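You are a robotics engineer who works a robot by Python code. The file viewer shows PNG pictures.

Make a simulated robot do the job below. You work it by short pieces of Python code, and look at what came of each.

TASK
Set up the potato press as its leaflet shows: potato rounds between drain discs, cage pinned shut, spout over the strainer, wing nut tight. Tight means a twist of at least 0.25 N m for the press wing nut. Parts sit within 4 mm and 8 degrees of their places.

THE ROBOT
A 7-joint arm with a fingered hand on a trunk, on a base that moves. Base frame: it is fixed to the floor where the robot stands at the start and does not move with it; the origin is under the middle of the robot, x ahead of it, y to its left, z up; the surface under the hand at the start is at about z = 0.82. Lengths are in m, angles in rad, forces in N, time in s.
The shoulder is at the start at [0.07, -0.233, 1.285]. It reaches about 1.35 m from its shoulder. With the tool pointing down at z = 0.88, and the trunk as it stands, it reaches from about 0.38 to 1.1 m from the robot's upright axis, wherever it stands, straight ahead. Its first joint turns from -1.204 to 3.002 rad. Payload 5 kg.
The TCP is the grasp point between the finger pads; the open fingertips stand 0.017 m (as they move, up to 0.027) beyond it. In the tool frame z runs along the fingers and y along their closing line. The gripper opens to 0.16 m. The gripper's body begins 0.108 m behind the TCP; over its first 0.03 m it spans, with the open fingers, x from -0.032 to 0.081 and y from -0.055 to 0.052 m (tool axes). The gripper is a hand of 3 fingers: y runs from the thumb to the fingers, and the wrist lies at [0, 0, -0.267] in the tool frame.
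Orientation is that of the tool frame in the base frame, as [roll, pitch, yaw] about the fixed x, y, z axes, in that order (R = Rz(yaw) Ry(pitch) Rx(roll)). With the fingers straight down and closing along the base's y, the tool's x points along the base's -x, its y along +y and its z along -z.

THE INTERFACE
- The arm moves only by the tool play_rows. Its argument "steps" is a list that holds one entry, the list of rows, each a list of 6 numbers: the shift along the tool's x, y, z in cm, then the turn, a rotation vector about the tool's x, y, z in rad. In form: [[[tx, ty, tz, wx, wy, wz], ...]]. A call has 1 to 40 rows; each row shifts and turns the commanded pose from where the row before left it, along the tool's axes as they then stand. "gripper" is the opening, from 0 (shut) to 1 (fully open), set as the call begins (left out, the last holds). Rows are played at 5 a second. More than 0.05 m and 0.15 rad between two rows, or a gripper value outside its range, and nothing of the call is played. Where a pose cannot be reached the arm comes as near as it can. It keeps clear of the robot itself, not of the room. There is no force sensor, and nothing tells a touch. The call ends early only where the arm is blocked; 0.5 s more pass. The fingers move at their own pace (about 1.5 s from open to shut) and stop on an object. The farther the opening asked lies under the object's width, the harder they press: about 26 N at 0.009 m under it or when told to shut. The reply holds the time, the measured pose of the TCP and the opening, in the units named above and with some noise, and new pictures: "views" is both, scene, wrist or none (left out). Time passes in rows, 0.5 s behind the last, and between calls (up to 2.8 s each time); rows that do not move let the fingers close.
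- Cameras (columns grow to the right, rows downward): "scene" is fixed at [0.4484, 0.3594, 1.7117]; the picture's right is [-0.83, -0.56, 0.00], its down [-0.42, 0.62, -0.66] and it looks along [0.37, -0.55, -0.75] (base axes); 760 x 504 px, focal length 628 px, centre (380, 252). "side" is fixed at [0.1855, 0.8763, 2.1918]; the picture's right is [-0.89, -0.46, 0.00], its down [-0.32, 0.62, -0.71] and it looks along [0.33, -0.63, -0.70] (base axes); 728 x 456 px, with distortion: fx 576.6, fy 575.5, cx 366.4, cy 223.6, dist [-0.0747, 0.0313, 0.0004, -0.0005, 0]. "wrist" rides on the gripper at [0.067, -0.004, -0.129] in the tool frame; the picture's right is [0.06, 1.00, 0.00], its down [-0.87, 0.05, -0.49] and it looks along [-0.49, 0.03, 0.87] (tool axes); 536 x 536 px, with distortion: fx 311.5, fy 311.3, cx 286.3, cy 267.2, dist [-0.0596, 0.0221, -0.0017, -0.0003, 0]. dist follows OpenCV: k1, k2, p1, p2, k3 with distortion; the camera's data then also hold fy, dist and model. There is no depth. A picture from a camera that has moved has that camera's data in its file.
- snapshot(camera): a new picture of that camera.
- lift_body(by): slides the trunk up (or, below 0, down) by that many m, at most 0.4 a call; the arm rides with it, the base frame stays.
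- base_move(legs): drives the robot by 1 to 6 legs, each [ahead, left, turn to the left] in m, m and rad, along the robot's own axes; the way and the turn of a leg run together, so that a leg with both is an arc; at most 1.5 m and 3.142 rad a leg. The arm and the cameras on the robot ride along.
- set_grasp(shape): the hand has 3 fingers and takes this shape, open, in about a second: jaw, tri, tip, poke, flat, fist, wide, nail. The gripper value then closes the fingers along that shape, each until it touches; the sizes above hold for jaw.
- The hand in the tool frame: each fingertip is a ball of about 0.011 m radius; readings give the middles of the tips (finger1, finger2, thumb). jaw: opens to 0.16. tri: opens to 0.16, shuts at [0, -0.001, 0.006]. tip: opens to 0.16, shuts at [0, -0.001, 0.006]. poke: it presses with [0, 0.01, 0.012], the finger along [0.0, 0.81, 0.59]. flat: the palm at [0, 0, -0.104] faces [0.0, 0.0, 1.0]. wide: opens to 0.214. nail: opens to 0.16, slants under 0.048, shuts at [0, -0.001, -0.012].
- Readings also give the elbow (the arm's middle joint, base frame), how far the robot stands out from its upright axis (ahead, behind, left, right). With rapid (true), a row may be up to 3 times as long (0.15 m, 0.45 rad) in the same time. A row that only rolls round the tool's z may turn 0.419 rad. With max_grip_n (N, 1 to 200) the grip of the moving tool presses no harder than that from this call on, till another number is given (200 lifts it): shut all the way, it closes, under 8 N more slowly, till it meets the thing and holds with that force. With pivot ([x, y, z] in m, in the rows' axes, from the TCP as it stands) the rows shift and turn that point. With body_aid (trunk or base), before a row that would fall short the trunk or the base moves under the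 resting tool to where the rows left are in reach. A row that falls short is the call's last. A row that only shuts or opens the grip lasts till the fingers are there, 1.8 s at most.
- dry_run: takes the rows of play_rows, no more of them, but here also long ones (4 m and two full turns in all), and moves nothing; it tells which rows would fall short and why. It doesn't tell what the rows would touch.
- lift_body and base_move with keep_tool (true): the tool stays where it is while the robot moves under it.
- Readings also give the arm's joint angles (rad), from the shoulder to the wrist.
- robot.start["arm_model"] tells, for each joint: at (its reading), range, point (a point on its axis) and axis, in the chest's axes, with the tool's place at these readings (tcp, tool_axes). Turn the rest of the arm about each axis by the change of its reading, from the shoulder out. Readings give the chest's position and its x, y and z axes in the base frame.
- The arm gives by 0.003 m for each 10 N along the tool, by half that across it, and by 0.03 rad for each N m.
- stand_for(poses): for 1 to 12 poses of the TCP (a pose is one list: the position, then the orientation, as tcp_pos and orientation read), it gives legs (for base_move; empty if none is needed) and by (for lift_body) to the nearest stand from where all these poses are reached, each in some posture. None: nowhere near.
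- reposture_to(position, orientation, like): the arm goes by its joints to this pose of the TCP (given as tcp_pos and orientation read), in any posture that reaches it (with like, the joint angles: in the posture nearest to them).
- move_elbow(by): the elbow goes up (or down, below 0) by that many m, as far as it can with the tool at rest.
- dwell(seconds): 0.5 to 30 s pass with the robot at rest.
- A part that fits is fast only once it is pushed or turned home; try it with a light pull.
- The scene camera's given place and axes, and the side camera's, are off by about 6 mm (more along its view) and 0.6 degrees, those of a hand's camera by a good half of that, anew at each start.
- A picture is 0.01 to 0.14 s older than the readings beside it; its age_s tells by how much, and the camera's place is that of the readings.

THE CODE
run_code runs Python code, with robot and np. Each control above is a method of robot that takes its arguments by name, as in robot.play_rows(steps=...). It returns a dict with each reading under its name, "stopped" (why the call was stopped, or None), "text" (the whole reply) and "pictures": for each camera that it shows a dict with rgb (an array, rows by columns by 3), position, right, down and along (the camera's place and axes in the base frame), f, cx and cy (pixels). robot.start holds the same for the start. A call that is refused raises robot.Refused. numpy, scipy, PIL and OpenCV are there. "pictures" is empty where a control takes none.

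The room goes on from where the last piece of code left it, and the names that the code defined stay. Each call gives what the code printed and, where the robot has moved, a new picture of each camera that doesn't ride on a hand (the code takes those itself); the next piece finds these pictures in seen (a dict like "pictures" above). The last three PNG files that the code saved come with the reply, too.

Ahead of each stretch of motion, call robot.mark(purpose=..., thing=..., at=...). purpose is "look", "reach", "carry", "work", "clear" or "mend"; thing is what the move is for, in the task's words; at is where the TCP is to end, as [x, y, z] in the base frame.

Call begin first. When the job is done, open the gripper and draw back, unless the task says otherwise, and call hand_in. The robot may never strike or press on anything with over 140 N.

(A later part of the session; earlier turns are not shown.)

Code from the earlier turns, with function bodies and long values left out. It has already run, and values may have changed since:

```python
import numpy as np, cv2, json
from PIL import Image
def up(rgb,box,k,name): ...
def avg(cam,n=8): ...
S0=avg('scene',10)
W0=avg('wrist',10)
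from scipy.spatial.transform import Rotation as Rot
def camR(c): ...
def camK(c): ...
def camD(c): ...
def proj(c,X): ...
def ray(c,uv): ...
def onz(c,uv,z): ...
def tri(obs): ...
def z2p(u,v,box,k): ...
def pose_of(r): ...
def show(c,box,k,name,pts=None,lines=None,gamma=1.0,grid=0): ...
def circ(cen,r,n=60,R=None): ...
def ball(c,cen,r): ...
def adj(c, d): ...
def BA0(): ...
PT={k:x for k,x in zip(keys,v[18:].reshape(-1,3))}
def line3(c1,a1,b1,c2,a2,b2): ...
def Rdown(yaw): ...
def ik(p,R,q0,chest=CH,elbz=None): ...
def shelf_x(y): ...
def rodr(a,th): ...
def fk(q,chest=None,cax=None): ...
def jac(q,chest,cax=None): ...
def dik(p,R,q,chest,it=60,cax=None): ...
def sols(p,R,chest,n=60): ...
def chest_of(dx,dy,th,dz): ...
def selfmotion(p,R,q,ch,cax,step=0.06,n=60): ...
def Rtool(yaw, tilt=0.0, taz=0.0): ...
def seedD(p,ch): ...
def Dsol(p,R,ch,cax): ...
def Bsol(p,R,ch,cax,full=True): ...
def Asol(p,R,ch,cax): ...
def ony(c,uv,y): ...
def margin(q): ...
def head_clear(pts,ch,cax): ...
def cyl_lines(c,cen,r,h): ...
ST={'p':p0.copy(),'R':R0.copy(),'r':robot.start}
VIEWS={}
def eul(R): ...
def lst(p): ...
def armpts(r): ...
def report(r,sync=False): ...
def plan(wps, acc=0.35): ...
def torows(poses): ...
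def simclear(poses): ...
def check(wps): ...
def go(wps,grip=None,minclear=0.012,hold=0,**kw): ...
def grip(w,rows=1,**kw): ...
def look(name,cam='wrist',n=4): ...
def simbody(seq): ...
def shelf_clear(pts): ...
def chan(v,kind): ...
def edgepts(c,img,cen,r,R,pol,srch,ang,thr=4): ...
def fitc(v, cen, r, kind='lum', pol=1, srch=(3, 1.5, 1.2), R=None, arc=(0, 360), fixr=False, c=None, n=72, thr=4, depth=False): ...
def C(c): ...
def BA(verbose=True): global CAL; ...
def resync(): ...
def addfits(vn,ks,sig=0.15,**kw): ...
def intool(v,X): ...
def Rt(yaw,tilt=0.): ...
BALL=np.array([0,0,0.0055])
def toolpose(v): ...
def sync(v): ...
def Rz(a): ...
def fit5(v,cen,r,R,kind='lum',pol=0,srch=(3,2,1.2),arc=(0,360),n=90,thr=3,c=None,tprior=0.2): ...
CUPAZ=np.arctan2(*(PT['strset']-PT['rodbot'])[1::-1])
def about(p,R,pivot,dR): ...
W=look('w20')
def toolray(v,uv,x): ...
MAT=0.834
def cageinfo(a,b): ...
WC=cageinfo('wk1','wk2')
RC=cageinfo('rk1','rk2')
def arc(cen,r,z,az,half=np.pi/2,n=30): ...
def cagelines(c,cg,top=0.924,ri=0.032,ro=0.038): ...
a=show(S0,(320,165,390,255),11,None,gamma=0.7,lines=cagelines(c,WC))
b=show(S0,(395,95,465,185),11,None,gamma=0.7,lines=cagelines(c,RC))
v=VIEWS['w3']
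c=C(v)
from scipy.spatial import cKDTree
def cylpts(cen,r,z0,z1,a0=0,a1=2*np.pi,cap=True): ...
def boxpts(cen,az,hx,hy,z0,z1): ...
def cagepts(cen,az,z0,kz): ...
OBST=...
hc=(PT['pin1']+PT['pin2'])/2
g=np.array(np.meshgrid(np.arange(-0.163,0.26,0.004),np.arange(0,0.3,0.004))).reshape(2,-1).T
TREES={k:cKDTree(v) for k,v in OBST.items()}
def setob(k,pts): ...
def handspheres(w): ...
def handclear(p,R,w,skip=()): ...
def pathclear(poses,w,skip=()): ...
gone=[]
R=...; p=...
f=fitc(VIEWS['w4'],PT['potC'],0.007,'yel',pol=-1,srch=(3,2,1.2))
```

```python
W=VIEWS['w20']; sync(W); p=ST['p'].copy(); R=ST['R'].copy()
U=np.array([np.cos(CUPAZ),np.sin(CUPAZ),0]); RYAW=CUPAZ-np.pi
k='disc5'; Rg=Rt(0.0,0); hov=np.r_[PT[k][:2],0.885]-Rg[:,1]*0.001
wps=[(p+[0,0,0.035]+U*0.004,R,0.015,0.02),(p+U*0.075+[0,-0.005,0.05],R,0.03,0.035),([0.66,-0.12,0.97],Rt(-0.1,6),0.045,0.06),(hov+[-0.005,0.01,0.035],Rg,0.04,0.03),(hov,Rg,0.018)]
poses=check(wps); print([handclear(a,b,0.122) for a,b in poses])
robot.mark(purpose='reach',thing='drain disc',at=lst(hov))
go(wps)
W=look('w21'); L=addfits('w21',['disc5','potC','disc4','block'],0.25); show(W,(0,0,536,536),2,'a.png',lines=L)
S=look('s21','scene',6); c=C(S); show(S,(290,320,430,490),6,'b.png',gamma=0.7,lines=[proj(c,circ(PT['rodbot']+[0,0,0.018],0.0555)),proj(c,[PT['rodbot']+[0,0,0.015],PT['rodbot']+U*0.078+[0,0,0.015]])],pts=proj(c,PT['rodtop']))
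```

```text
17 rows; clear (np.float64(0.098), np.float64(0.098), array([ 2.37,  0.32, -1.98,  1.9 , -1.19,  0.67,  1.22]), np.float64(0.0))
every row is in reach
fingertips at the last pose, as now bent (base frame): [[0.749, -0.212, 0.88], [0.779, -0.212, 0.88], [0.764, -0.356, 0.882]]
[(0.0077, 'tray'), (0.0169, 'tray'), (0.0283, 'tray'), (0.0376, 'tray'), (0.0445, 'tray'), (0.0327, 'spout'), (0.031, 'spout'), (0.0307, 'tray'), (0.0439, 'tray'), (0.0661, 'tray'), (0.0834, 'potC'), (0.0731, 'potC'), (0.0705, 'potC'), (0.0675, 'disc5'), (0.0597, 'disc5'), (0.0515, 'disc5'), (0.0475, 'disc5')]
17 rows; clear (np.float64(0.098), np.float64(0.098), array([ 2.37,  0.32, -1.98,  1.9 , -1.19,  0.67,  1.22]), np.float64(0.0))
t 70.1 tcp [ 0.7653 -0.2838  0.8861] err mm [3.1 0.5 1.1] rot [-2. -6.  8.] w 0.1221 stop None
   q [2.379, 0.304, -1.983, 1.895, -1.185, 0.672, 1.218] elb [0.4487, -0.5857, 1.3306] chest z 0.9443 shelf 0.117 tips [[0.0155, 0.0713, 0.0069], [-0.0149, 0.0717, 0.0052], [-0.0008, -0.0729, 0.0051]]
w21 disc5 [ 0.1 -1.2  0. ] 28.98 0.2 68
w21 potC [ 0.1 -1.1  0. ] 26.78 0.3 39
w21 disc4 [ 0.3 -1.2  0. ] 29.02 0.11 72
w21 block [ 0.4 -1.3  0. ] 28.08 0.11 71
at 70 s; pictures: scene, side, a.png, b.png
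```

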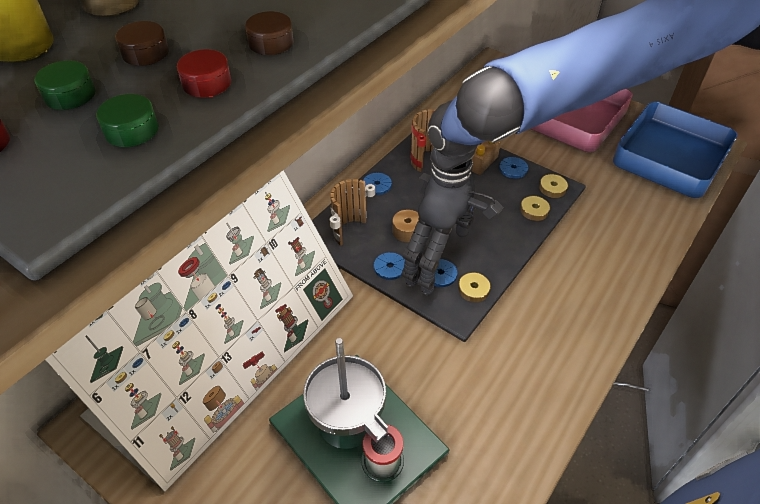

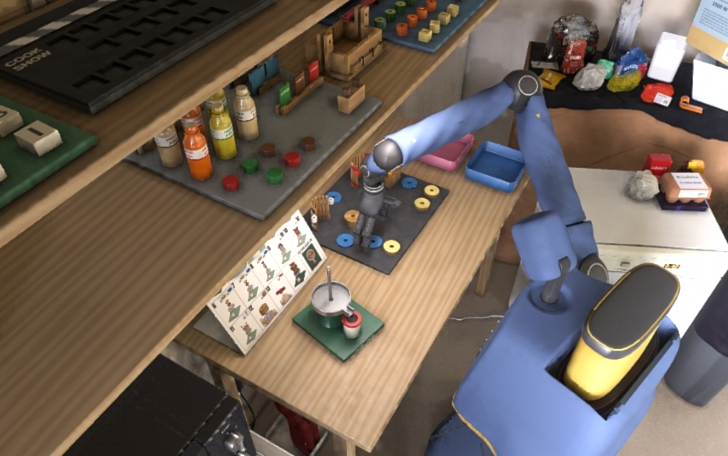

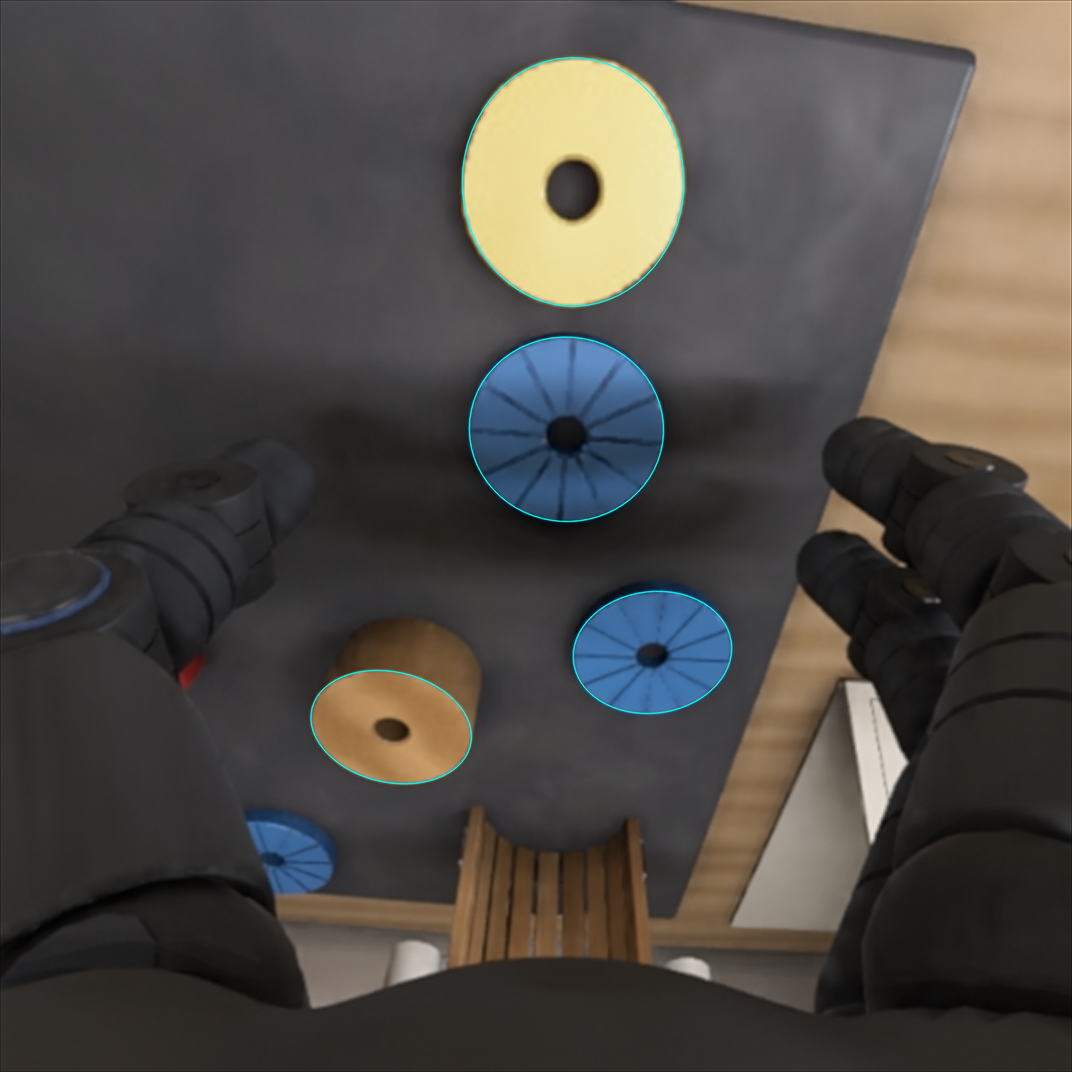

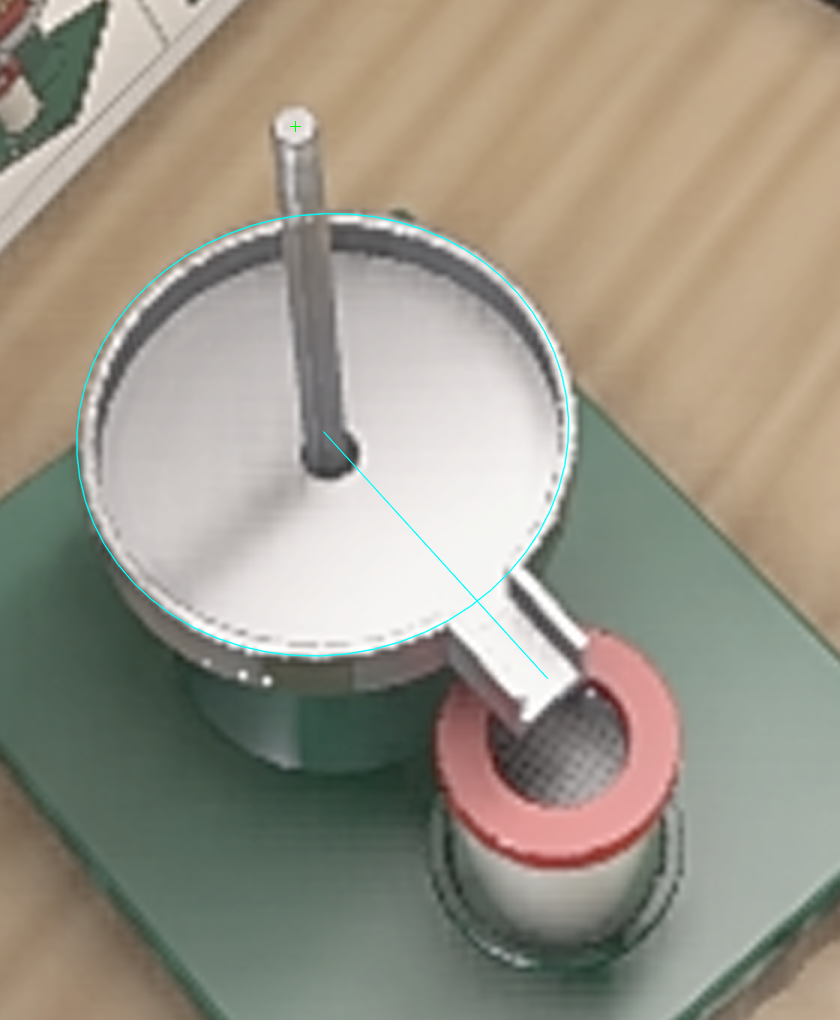

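```python
BA(['disc5','rodtop'])
E_=[]
for vn in ('w14','w15','w16','w17','w18','w19','w20','w21'):
    v=VIEWS[vn]; p,R=toolpose(v); e=Rot.from_matrix(R@v['cmd'][1].T).as_rotvec(); E_.append(e); print(vn,((p-v['cmd'][0])*1000).round(1),(e*1000).round(1))
e=np.mean(E_,0); ST['R']=Rot.from_rotvec(e).as_matrix()@ST['R']; W=VIEWS['w21']; sync(W)
k='disc5'; Rg=Rt(0,0); tgt=np.r_[PT[k][:2],PT[k][2]-0.006+0.016]-Rg[:,1]*0.001; print(tgt)
robot.mark(purpose='reach',thing='drain disc',at=lst(tgt))
go([(tgt+[0,0,0.012],Rg,0.012,0.005),(tgt,Rg,0.005)],grip=0.062)
W=look('w22'); print(toolpose(W)[0]); f=fitc(W,PT[k],0.029,'blue',srch=(4,2,1.2)); print(f['cen'],f['r'],f['n'],intool(W,f['cen']))
grip(0.0,max_grip_n=6)
W=look('w23'); print(toolpose(W)[0]); f=fitc(W,PT[k],0.029,'blue',srch=(4,2,1.2)); print(f['cen'],f['r'],f['n'],intool(W,f['cen']))
Image.fromarray(np.vstack([show(VIEWS[v],(170,180,420,330),5,None,gamma=0.55) for v in ('w22','w23')])).save('a.png')
```

```text
cost 49.6 n 202 {'scene': array([-1.7,  4.3, 20.2, -3.2, -5.5, -4. ]), 'side': array([-0.5,  3.8,  1.7,  3.6,  1.9, -3.3]), 'wrist': array([ 1.7,  1.3, -1.2,  3.4,  1. , -1.5])} sd wrist [0.5 0.7 0.9 1.4 1.3 1.2]
disc5 [ 0.7623 -0.2834  0.84  ] [0.5 0.5 1.1]
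rodtop [0.7326 0.0362 1.0513] [0.8 0.6 1.3]
{'w0': [0.3, 0.2, -0.1, -0.3, 1.6, -0.7], 'w1': [-0.1, 0.3, 0.6, 0.6, 0.0, 0.1], 'w11': [-0.0, -0.1, 0.0, 0.1, -0.0, 0.0], 'w13': [-0.1, -0.0, -0.1, -0.0, -0.1, 0.1], 'w14': [-0.3, -0.7, -0.4, 0.8, -2.3, 1.4], 'w17': [0.1, 0.9, 0.3, -1.0, 0.3, 0.3], 'w18': [-0.1, 0.2, -0.1, -0.1, -0.1, -0.2], 'w2': [0.2, -0.2, 0.0, 0.5, 0.2, -0.4], 'w21': [0.8, -0.1, 0.1, 0.2, 0.9, 0.1], 'w3': [0.6, -0.5, -0.3, 0.7, 0.7, -1.3], 'w4': [0.2, -0.2, -0.6, 0.1, 0.2, -0.2], 'w6': [-0.6, -0.2, -0.0, 0.2, -0.6, 0.3], 'w9': [-0.4, 0.2, 0.1, -1.0, -0.5, 0.4]}
w14 [0.3 1.  1.2] [-1.1  4.3  3.3]
w15 [-3.9  3.8  1.8] [-1.3  5.8  6. ]
w16 [-3.4  2.6  1.4] [-3.  10.4  5.2]
w17 [ 0.1 -0.3 -2.3] [-3.8  0.9  5.3]
w18 [-0.4 -1.4 -0.5] [-2.8  1.2  6.1]
w19 [-1.   1.1 -0.1] [-1.1 -0.7  5.5]
w20 [-0.9 -0.6  0.2] [-0.9  1.6  5.9]
w21 [2.5 1.4 1. ] [-1.3 -3.2  7. ]
[ 0.7623 -0.2844  0.85  ]
5 rows; clear (np.float64(0.123), np.float64(0.123), array([ 2.34,  0.31, -1.99,  1.93, -1.16,  0.62,  1.25]), np.float64(0.0))
t 71.5 tcp [ 0.7607 -0.2853  0.8505] err mm [-1.6 -0.9  0.5] rot [ 1. -4. -2.] w 0.0667 stop None
   q [2.334, 0.316, -1.983, 1.934, -1.169, 0.613, 1.257] elb [0.4622, -0.5914, 1.3076] chest z 0.9443 shelf 0.139 tips [[0.0147, 0.0417, 0.0052], [-0.0143, 0.0416, 0.0054], [-0.0001, -0.0473, 0.0051]]
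[ 0.7614 -0.2847  0.8503]
[ 0.7625 -0.2834  0.84  ] 0.02875550401213163 62 [-0.001   0.0013  0.0104]
t 72.2 tcp [ 0.7605 -0.2843  0.8518] err mm [-1.8  0.1  1.8] rot [-1. -6. -2.] w 0.0491 stop None
   q [2.335, 0.314, -1.983, 1.932, -1.169, 0.613, 1.257] elb [0.4622, -0.5914, 1.3076] chest z 0.9443 shelf 0.138 tips [[0.0153, 0.0317, 0.0069], [-0.015, 0.0332, 0.0059], [-0.0004, -0.0366, 0.0039]]
[ 0.7626 -0.2848  0.8525]
[ 0.7636 -0.2853  0.84  ] 0.029147211600116366 52 [-0.0009 -0.0005  0.0126]
at 72 s; pictures: scene, side, a.png
```

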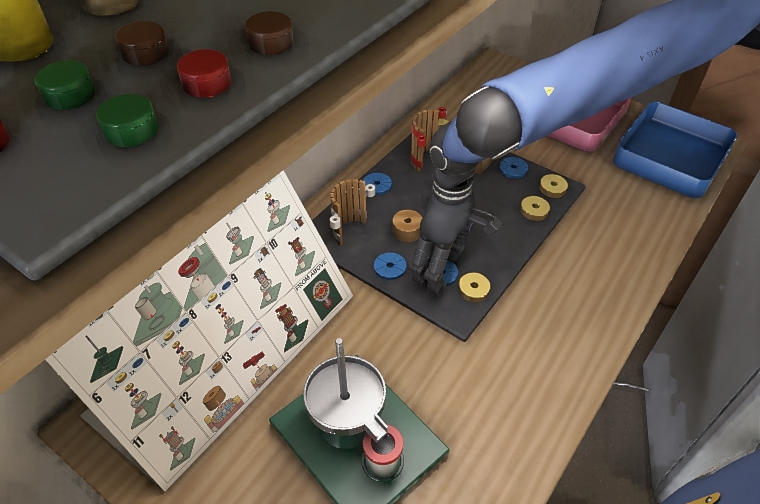

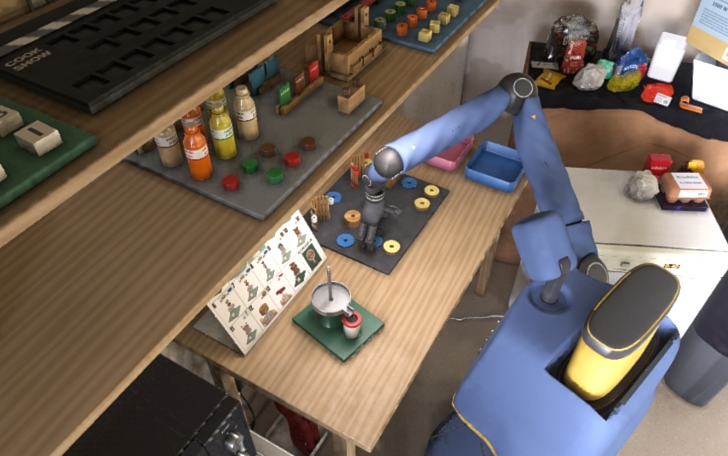

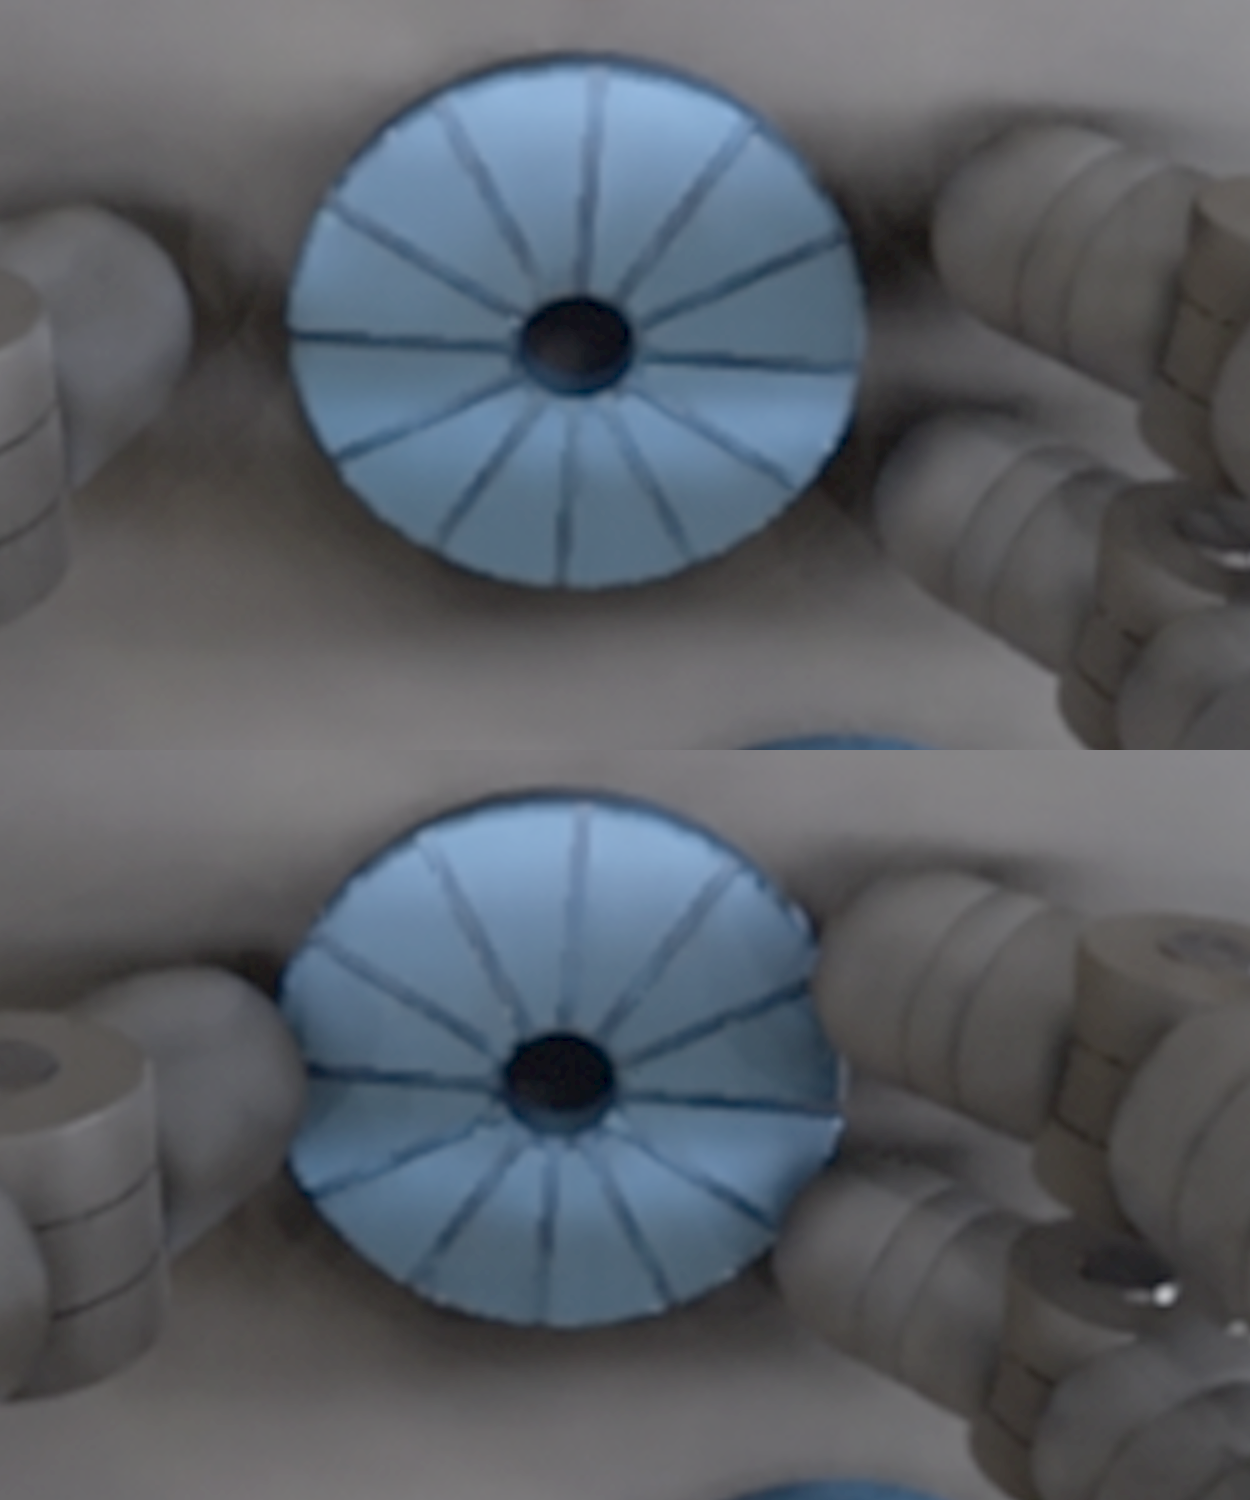

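```python
p=ST['p'].copy(); R=ST['R'].copy()
robot.mark(purpose='carry',thing='drain disc',at=lst(p+[0,0,0.024]))
go([(p+[0,0,0.024],R,0.008)])
W=look('w24'); print(toolpose(W)[0])
Image.fromarray(np.vstack([show(VIEWS[v],(170,170,420,330),5,None,gamma=0.55) for v in ('w23','w24')])).save('a.png')
```

```text
4 rows; clear (np.float64(0.126), np.float64(0.126), array([ 2.36,  0.31, -1.98,  1.91, -1.18,  0.65,  1.23]), np.float64(0.0))
t 73.5 tcp [ 0.7614 -0.2851  0.8741] err mm [-0.9 -0.7  0.1] rot [ 1. -6. -2.] w 0.0252 stop None
   q [2.367, 0.314, -1.979, 1.916, -1.18, 0.651, 1.241] elb [0.4499, -0.5901, 1.3231] chest z 0.9432 shelf 0.127 tips [[0.015, 0.0223, 0.0063], [-0.0146, 0.0215, 0.0059], [0.0004, -0.0258, 0.0043]]
[ 0.7619 -0.2854  0.8744]
at 74 s; pictures: scene, side, a.png
```

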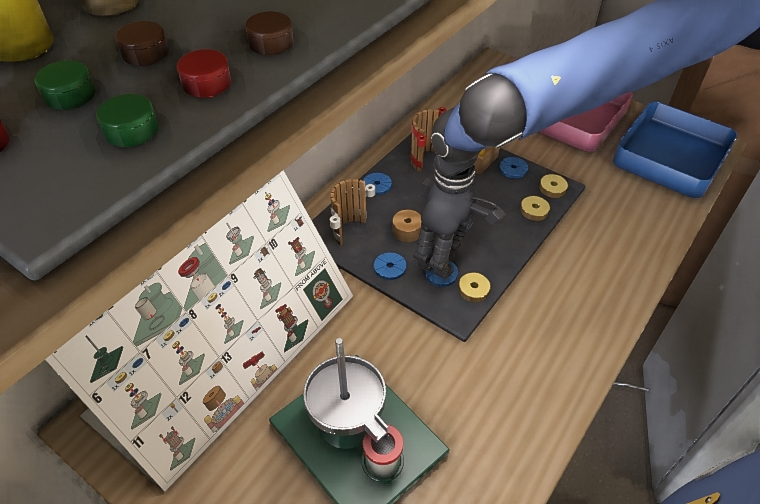

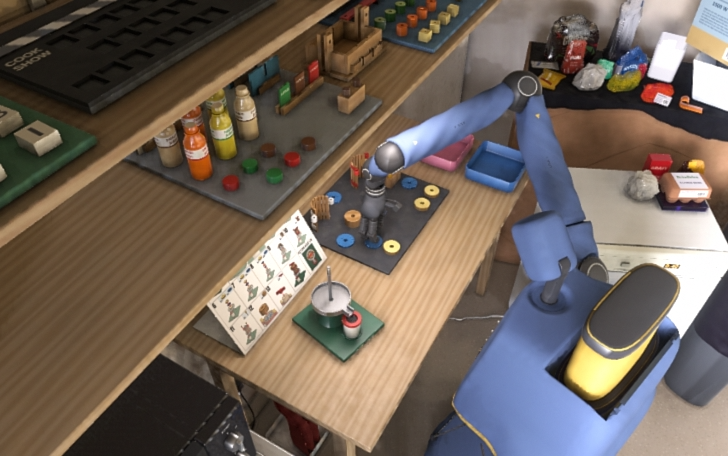

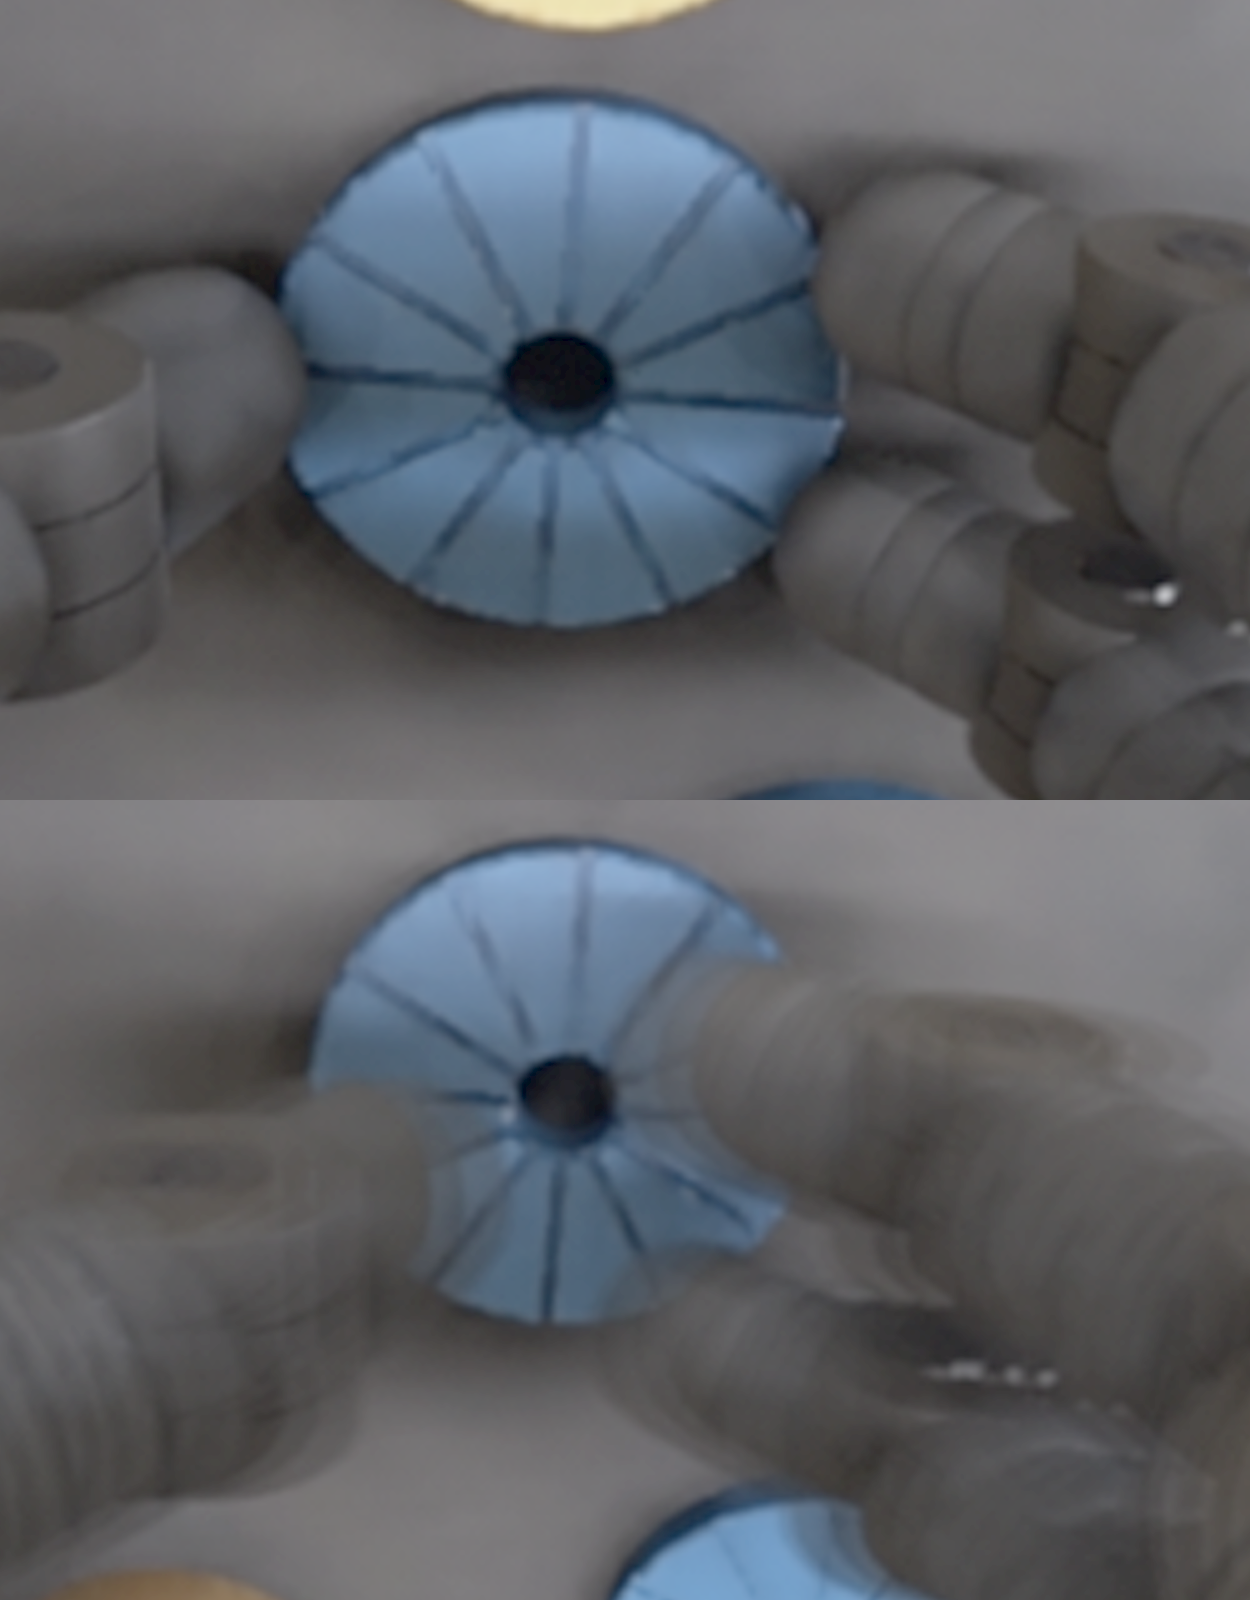

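```python
robot.mark(purpose='mend',thing='drain disc',at=lst(ST['p']))
r=robot.set_grasp(shape='nail'); report(r)
grip(0.062,max_grip_n=20)
W=look('w25'); print(toolpose(W)[0]); f=fitc(W,PT['disc5'],0.029,'blue',srch=(5,2,1.2)); print(f['cen'],f['r'],f['n'],intool(W,f['cen']))
show(W,(130,150,460,360),4,'a.png',gamma=0.55)
S=look('s25','scene',6); show(S,(395,210,490,310),10,'b.png',gamma=0.55)
```

```text
t 75.1 tcp [ 0.7614 -0.2855  0.874 ] err mm [-0.9 -1.1  0. ] rot [ 1. -4. -2.] w 0.1598 stop None
   q [2.367, 0.314, -1.981, 1.916, -1.18, 0.653, 1.239] elb [0.4499, -0.5901, 1.3231] chest z 0.9432 shelf 0.126 tips [[0.015, 0.082, 0.0102], [-0.0151, 0.086, 0.0088], [0.0002, -0.0875, 0.0062]]
t 77.8 tcp [ 0.7614 -0.2855  0.874 ] err mm [-0.9 -1.1  0. ] rot [ 1. -4. -2.] w 0.0616 stop None
   q [2.367, 0.314, -1.981, 1.916, -1.18, 0.653, 1.239] elb [0.4499, -0.5901, 1.3231] chest z 0.9432 shelf 0.126 tips [[0.0156, 0.041, -0.0008], [-0.0152, 0.0406, -0.0011], [-0.0006, -0.0422, -0.0017]]
[ 0.7618 -0.2854  0.8744]
[ 0.7627 -0.2854  0.84  ] 0.028918611970621327 67 [-0.0008  0.      0.0344]
at 78 s; pictures: scene, side, a.png, b.png
```

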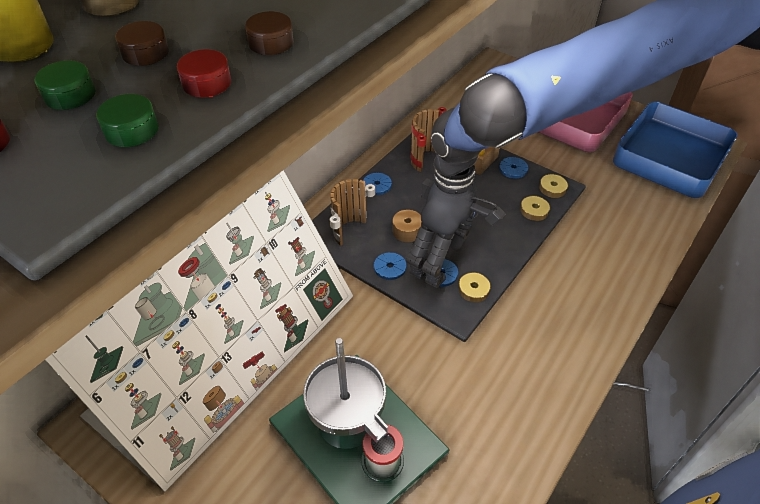

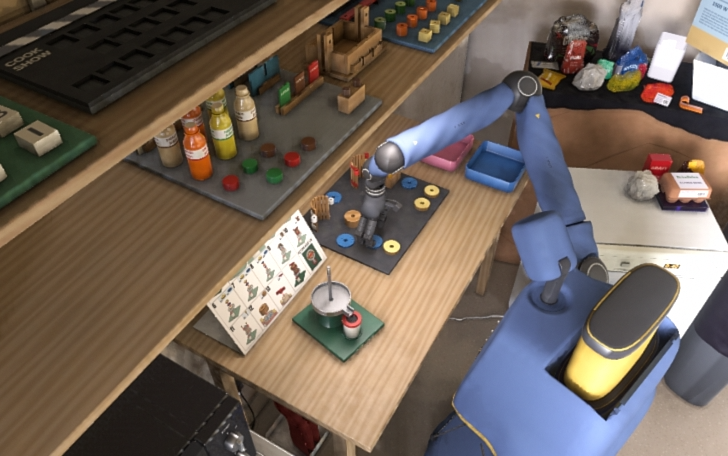

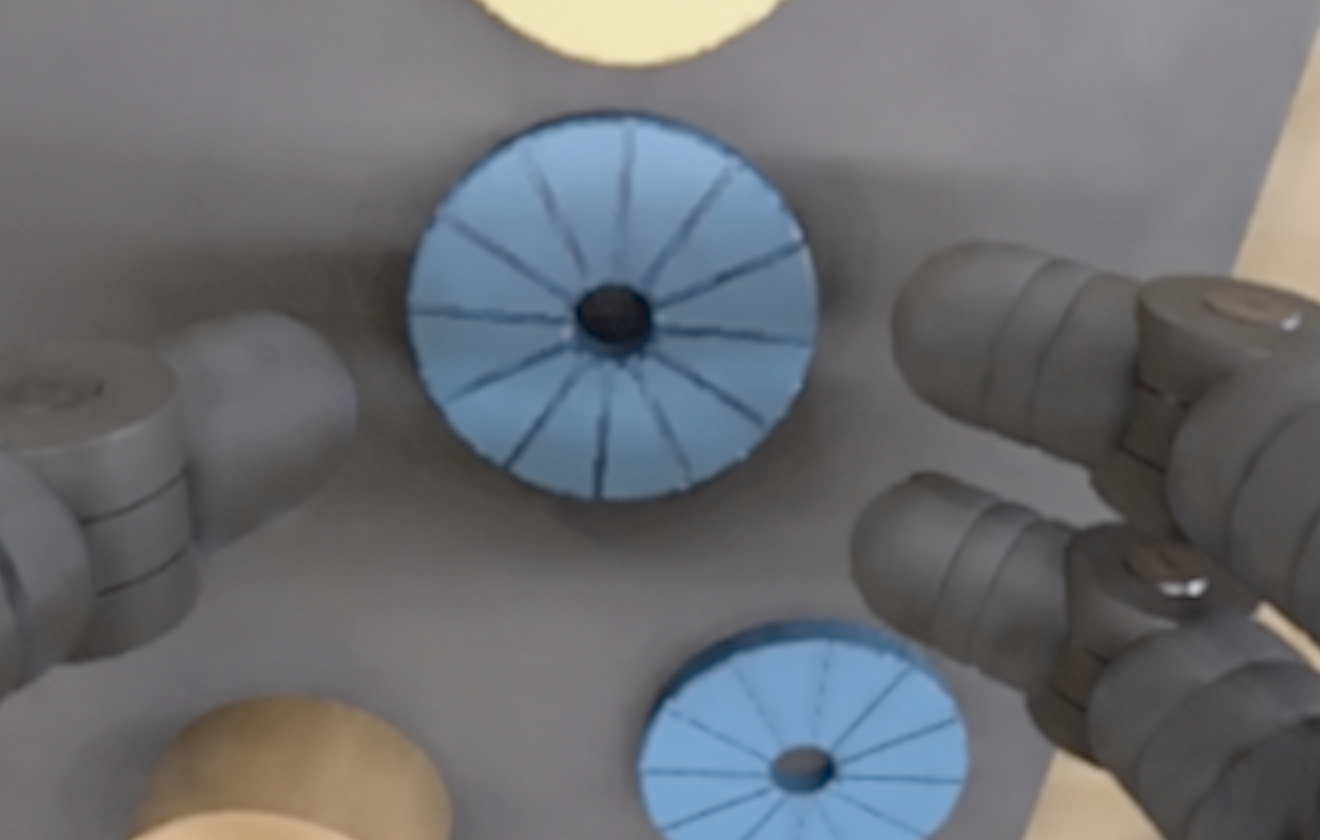

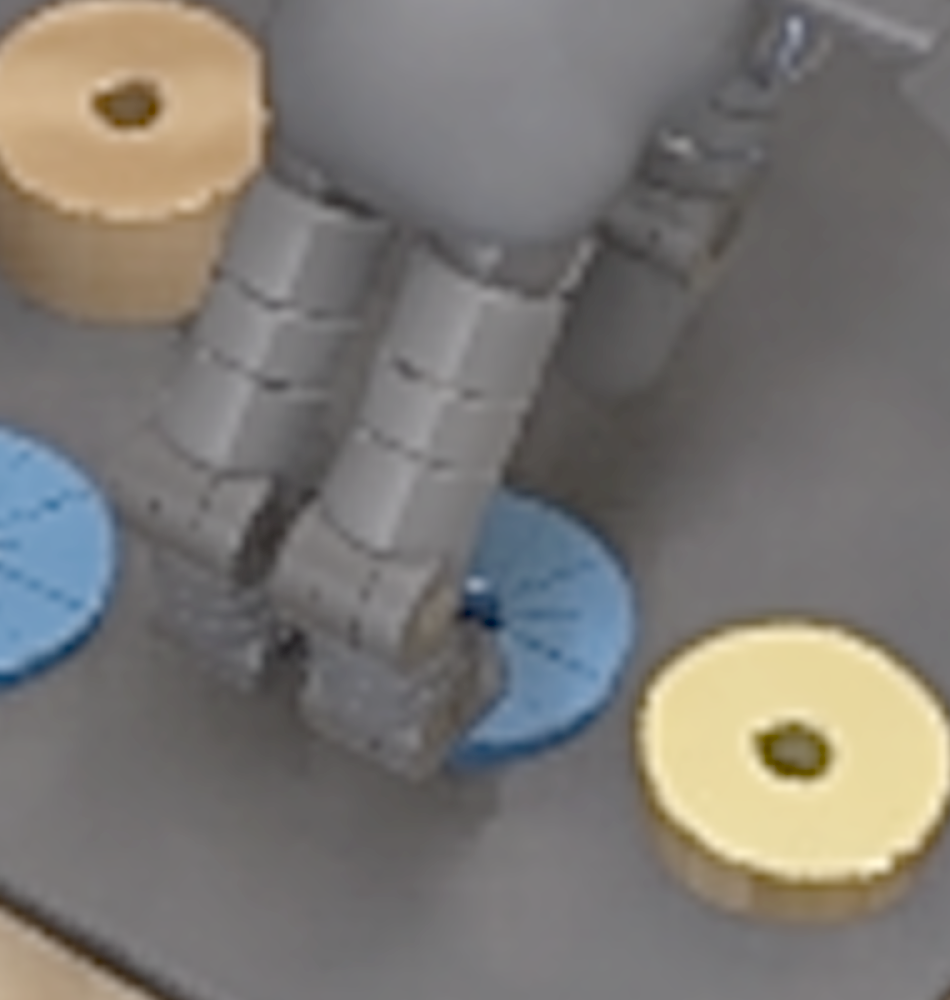

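```python
PT['d5now']=f['cen'].copy(); Rg=Rt(0,0); tgt=np.r_[PT['d5now'][:2],0.8425]-Rg[:,1]*0.001
ST['p']=toolpose(W)[0]*0.7+ST['p']*0.3
robot.mark(purpose='reach',thing='drain disc',at=lst(tgt))
go([(tgt+[0,0,0.010],Rg,0.010,0.005),(tgt,Rg,0.004)],hold=1)
W=look('w26'); print(toolpose(W)[0]); f=fitc(W,PT['d5now'],0.029,'blue',srch=(4,2,1.2)); print(f['cen'],f['r'],f['n'],intool(W,f['cen']))
show(W,(170,190,420,340),5,'a.png',gamma=0.55)
S=look('s26','scene',6); show(S,(405,240,475,310),14,'b.png',gamma=0.55)
```

```text
5 rows; clear (np.float64(0.13), np.float64(0.13), array([ 2.33,  0.32, -1.99,  1.93, -1.16,  0.61,  1.26]), np.float64(0.0))
t 79.5 tcp [ 0.7638 -0.2867  0.8432] err mm [ 1.1 -0.3  0.7] rot [-4. -3. -4.] w 0.0618 stop None
   q [2.332, 0.311, -1.995, 1.936, -1.157, 0.606, 1.26] elb [0.4639, -0.5941, 1.3089] chest z 0.9431 shelf 0.14 tips [[0.016, 0.0415, -0.0011], [-0.0152, 0.0406, -0.0011], [-0.0004, -0.0428, -0.002]]
[ 0.763  -0.2858  0.8445]
[ 0.7624 -0.2852  0.84  ] 0.029060446049723843 62 [0.0006 0.0006 0.0045]
at 79 s; pictures: scene, side, a.png, b.png
```

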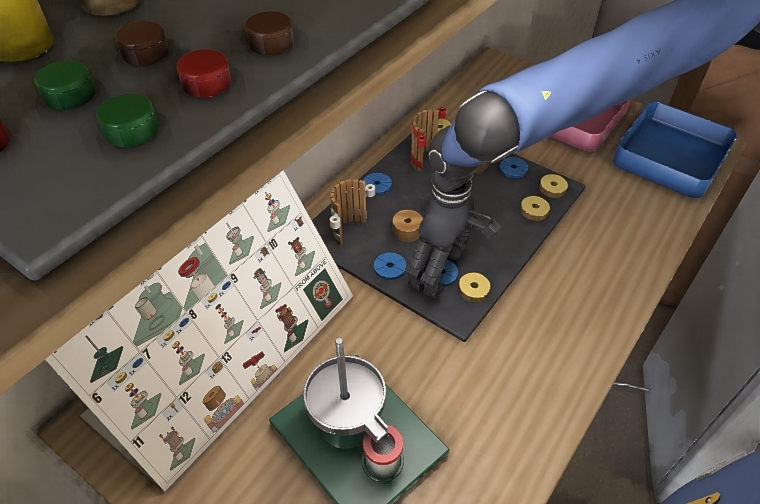

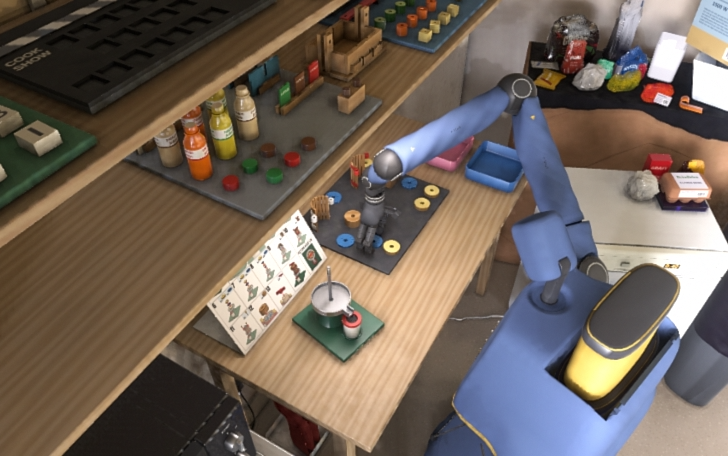

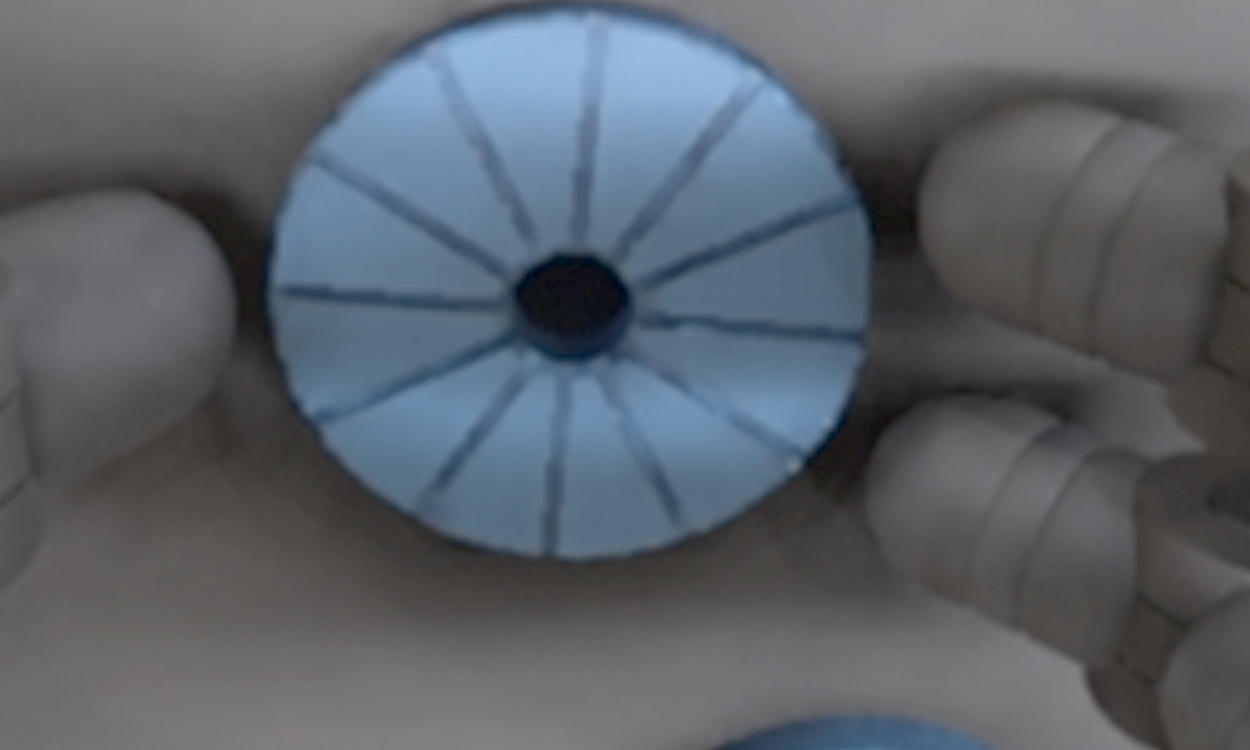

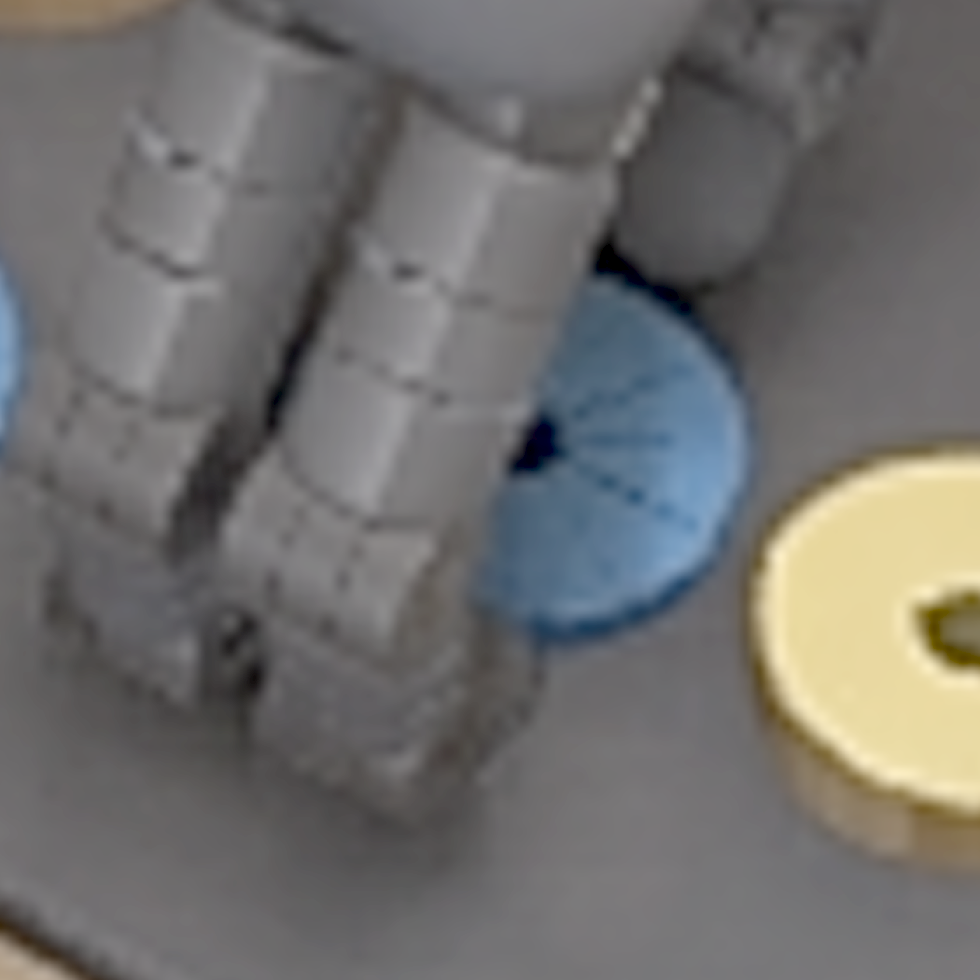

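```python
p=ST['p'].copy(); R=ST['R'].copy()
robot.mark(purpose='reach',thing='drain disc',at=lst(p-[0,0,0.003]))
poses=[(p-[0,0,0.0015],R),(p-[0,0,0.003],R)]+[(p-[0,0,0.003],R)]*4
r=robot.play_rows(steps=[torows(poses)],gripper=0.0,max_grip_n=5); ST['p']=poses[-1][0]; report(r)
W=look('w27'); print(toolpose(W)[0]); f=fitc(W,PT['d5now'],0.029,'blue',srch=(4,2,1.2)); print(f['cen'],f['r'],f['n'],intool(W,f['cen']))
g5=fit5(W,f['cen'],0.029,np.eye(3),'blue',1); print(g5['cen'],g5['nrm'],g5['n'],intool(W,g5['cen']))
Image.fromarray(np.vstack([show(VIEWS[v],(170,180,420,330),5,None,gamma=0.55) for v in ('w26','w27')])).save('a.png')
S=look('s27','scene',6); show(S,(405,240,475,310),14,'b.png',gamma=0.55)
```

```text
t 81.1 tcp [ 0.7635 -0.2865  0.8409] err mm [ 0.8 -0.1  1.4] rot [-2. -3. -4.] w 0.027 stop None
   q [2.328, 0.314, -1.995, 1.937, -1.154, 0.6, 1.262] elb [0.4649, -0.5944, 1.3062] chest z 0.9431 shelf 0.142 tips [[0.0145, 0.0211, -0.0123], [-0.0149, 0.0206, -0.0119], [0.0007, -0.0278, -0.0123]]
[ 0.7633 -0.2868  0.841 ]
[ 0.7628 -0.2862  0.84  ] 0.029177739662002024 38 [0.0005 0.0006 0.001 ]
[ 0.7622 -0.2862  0.8412] [ 0.008  -0.0049  1.    ] 45 [ 0.001   0.0006 -0.0002]
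at 82 s; pictures: scene, side, a.png, b.png
```

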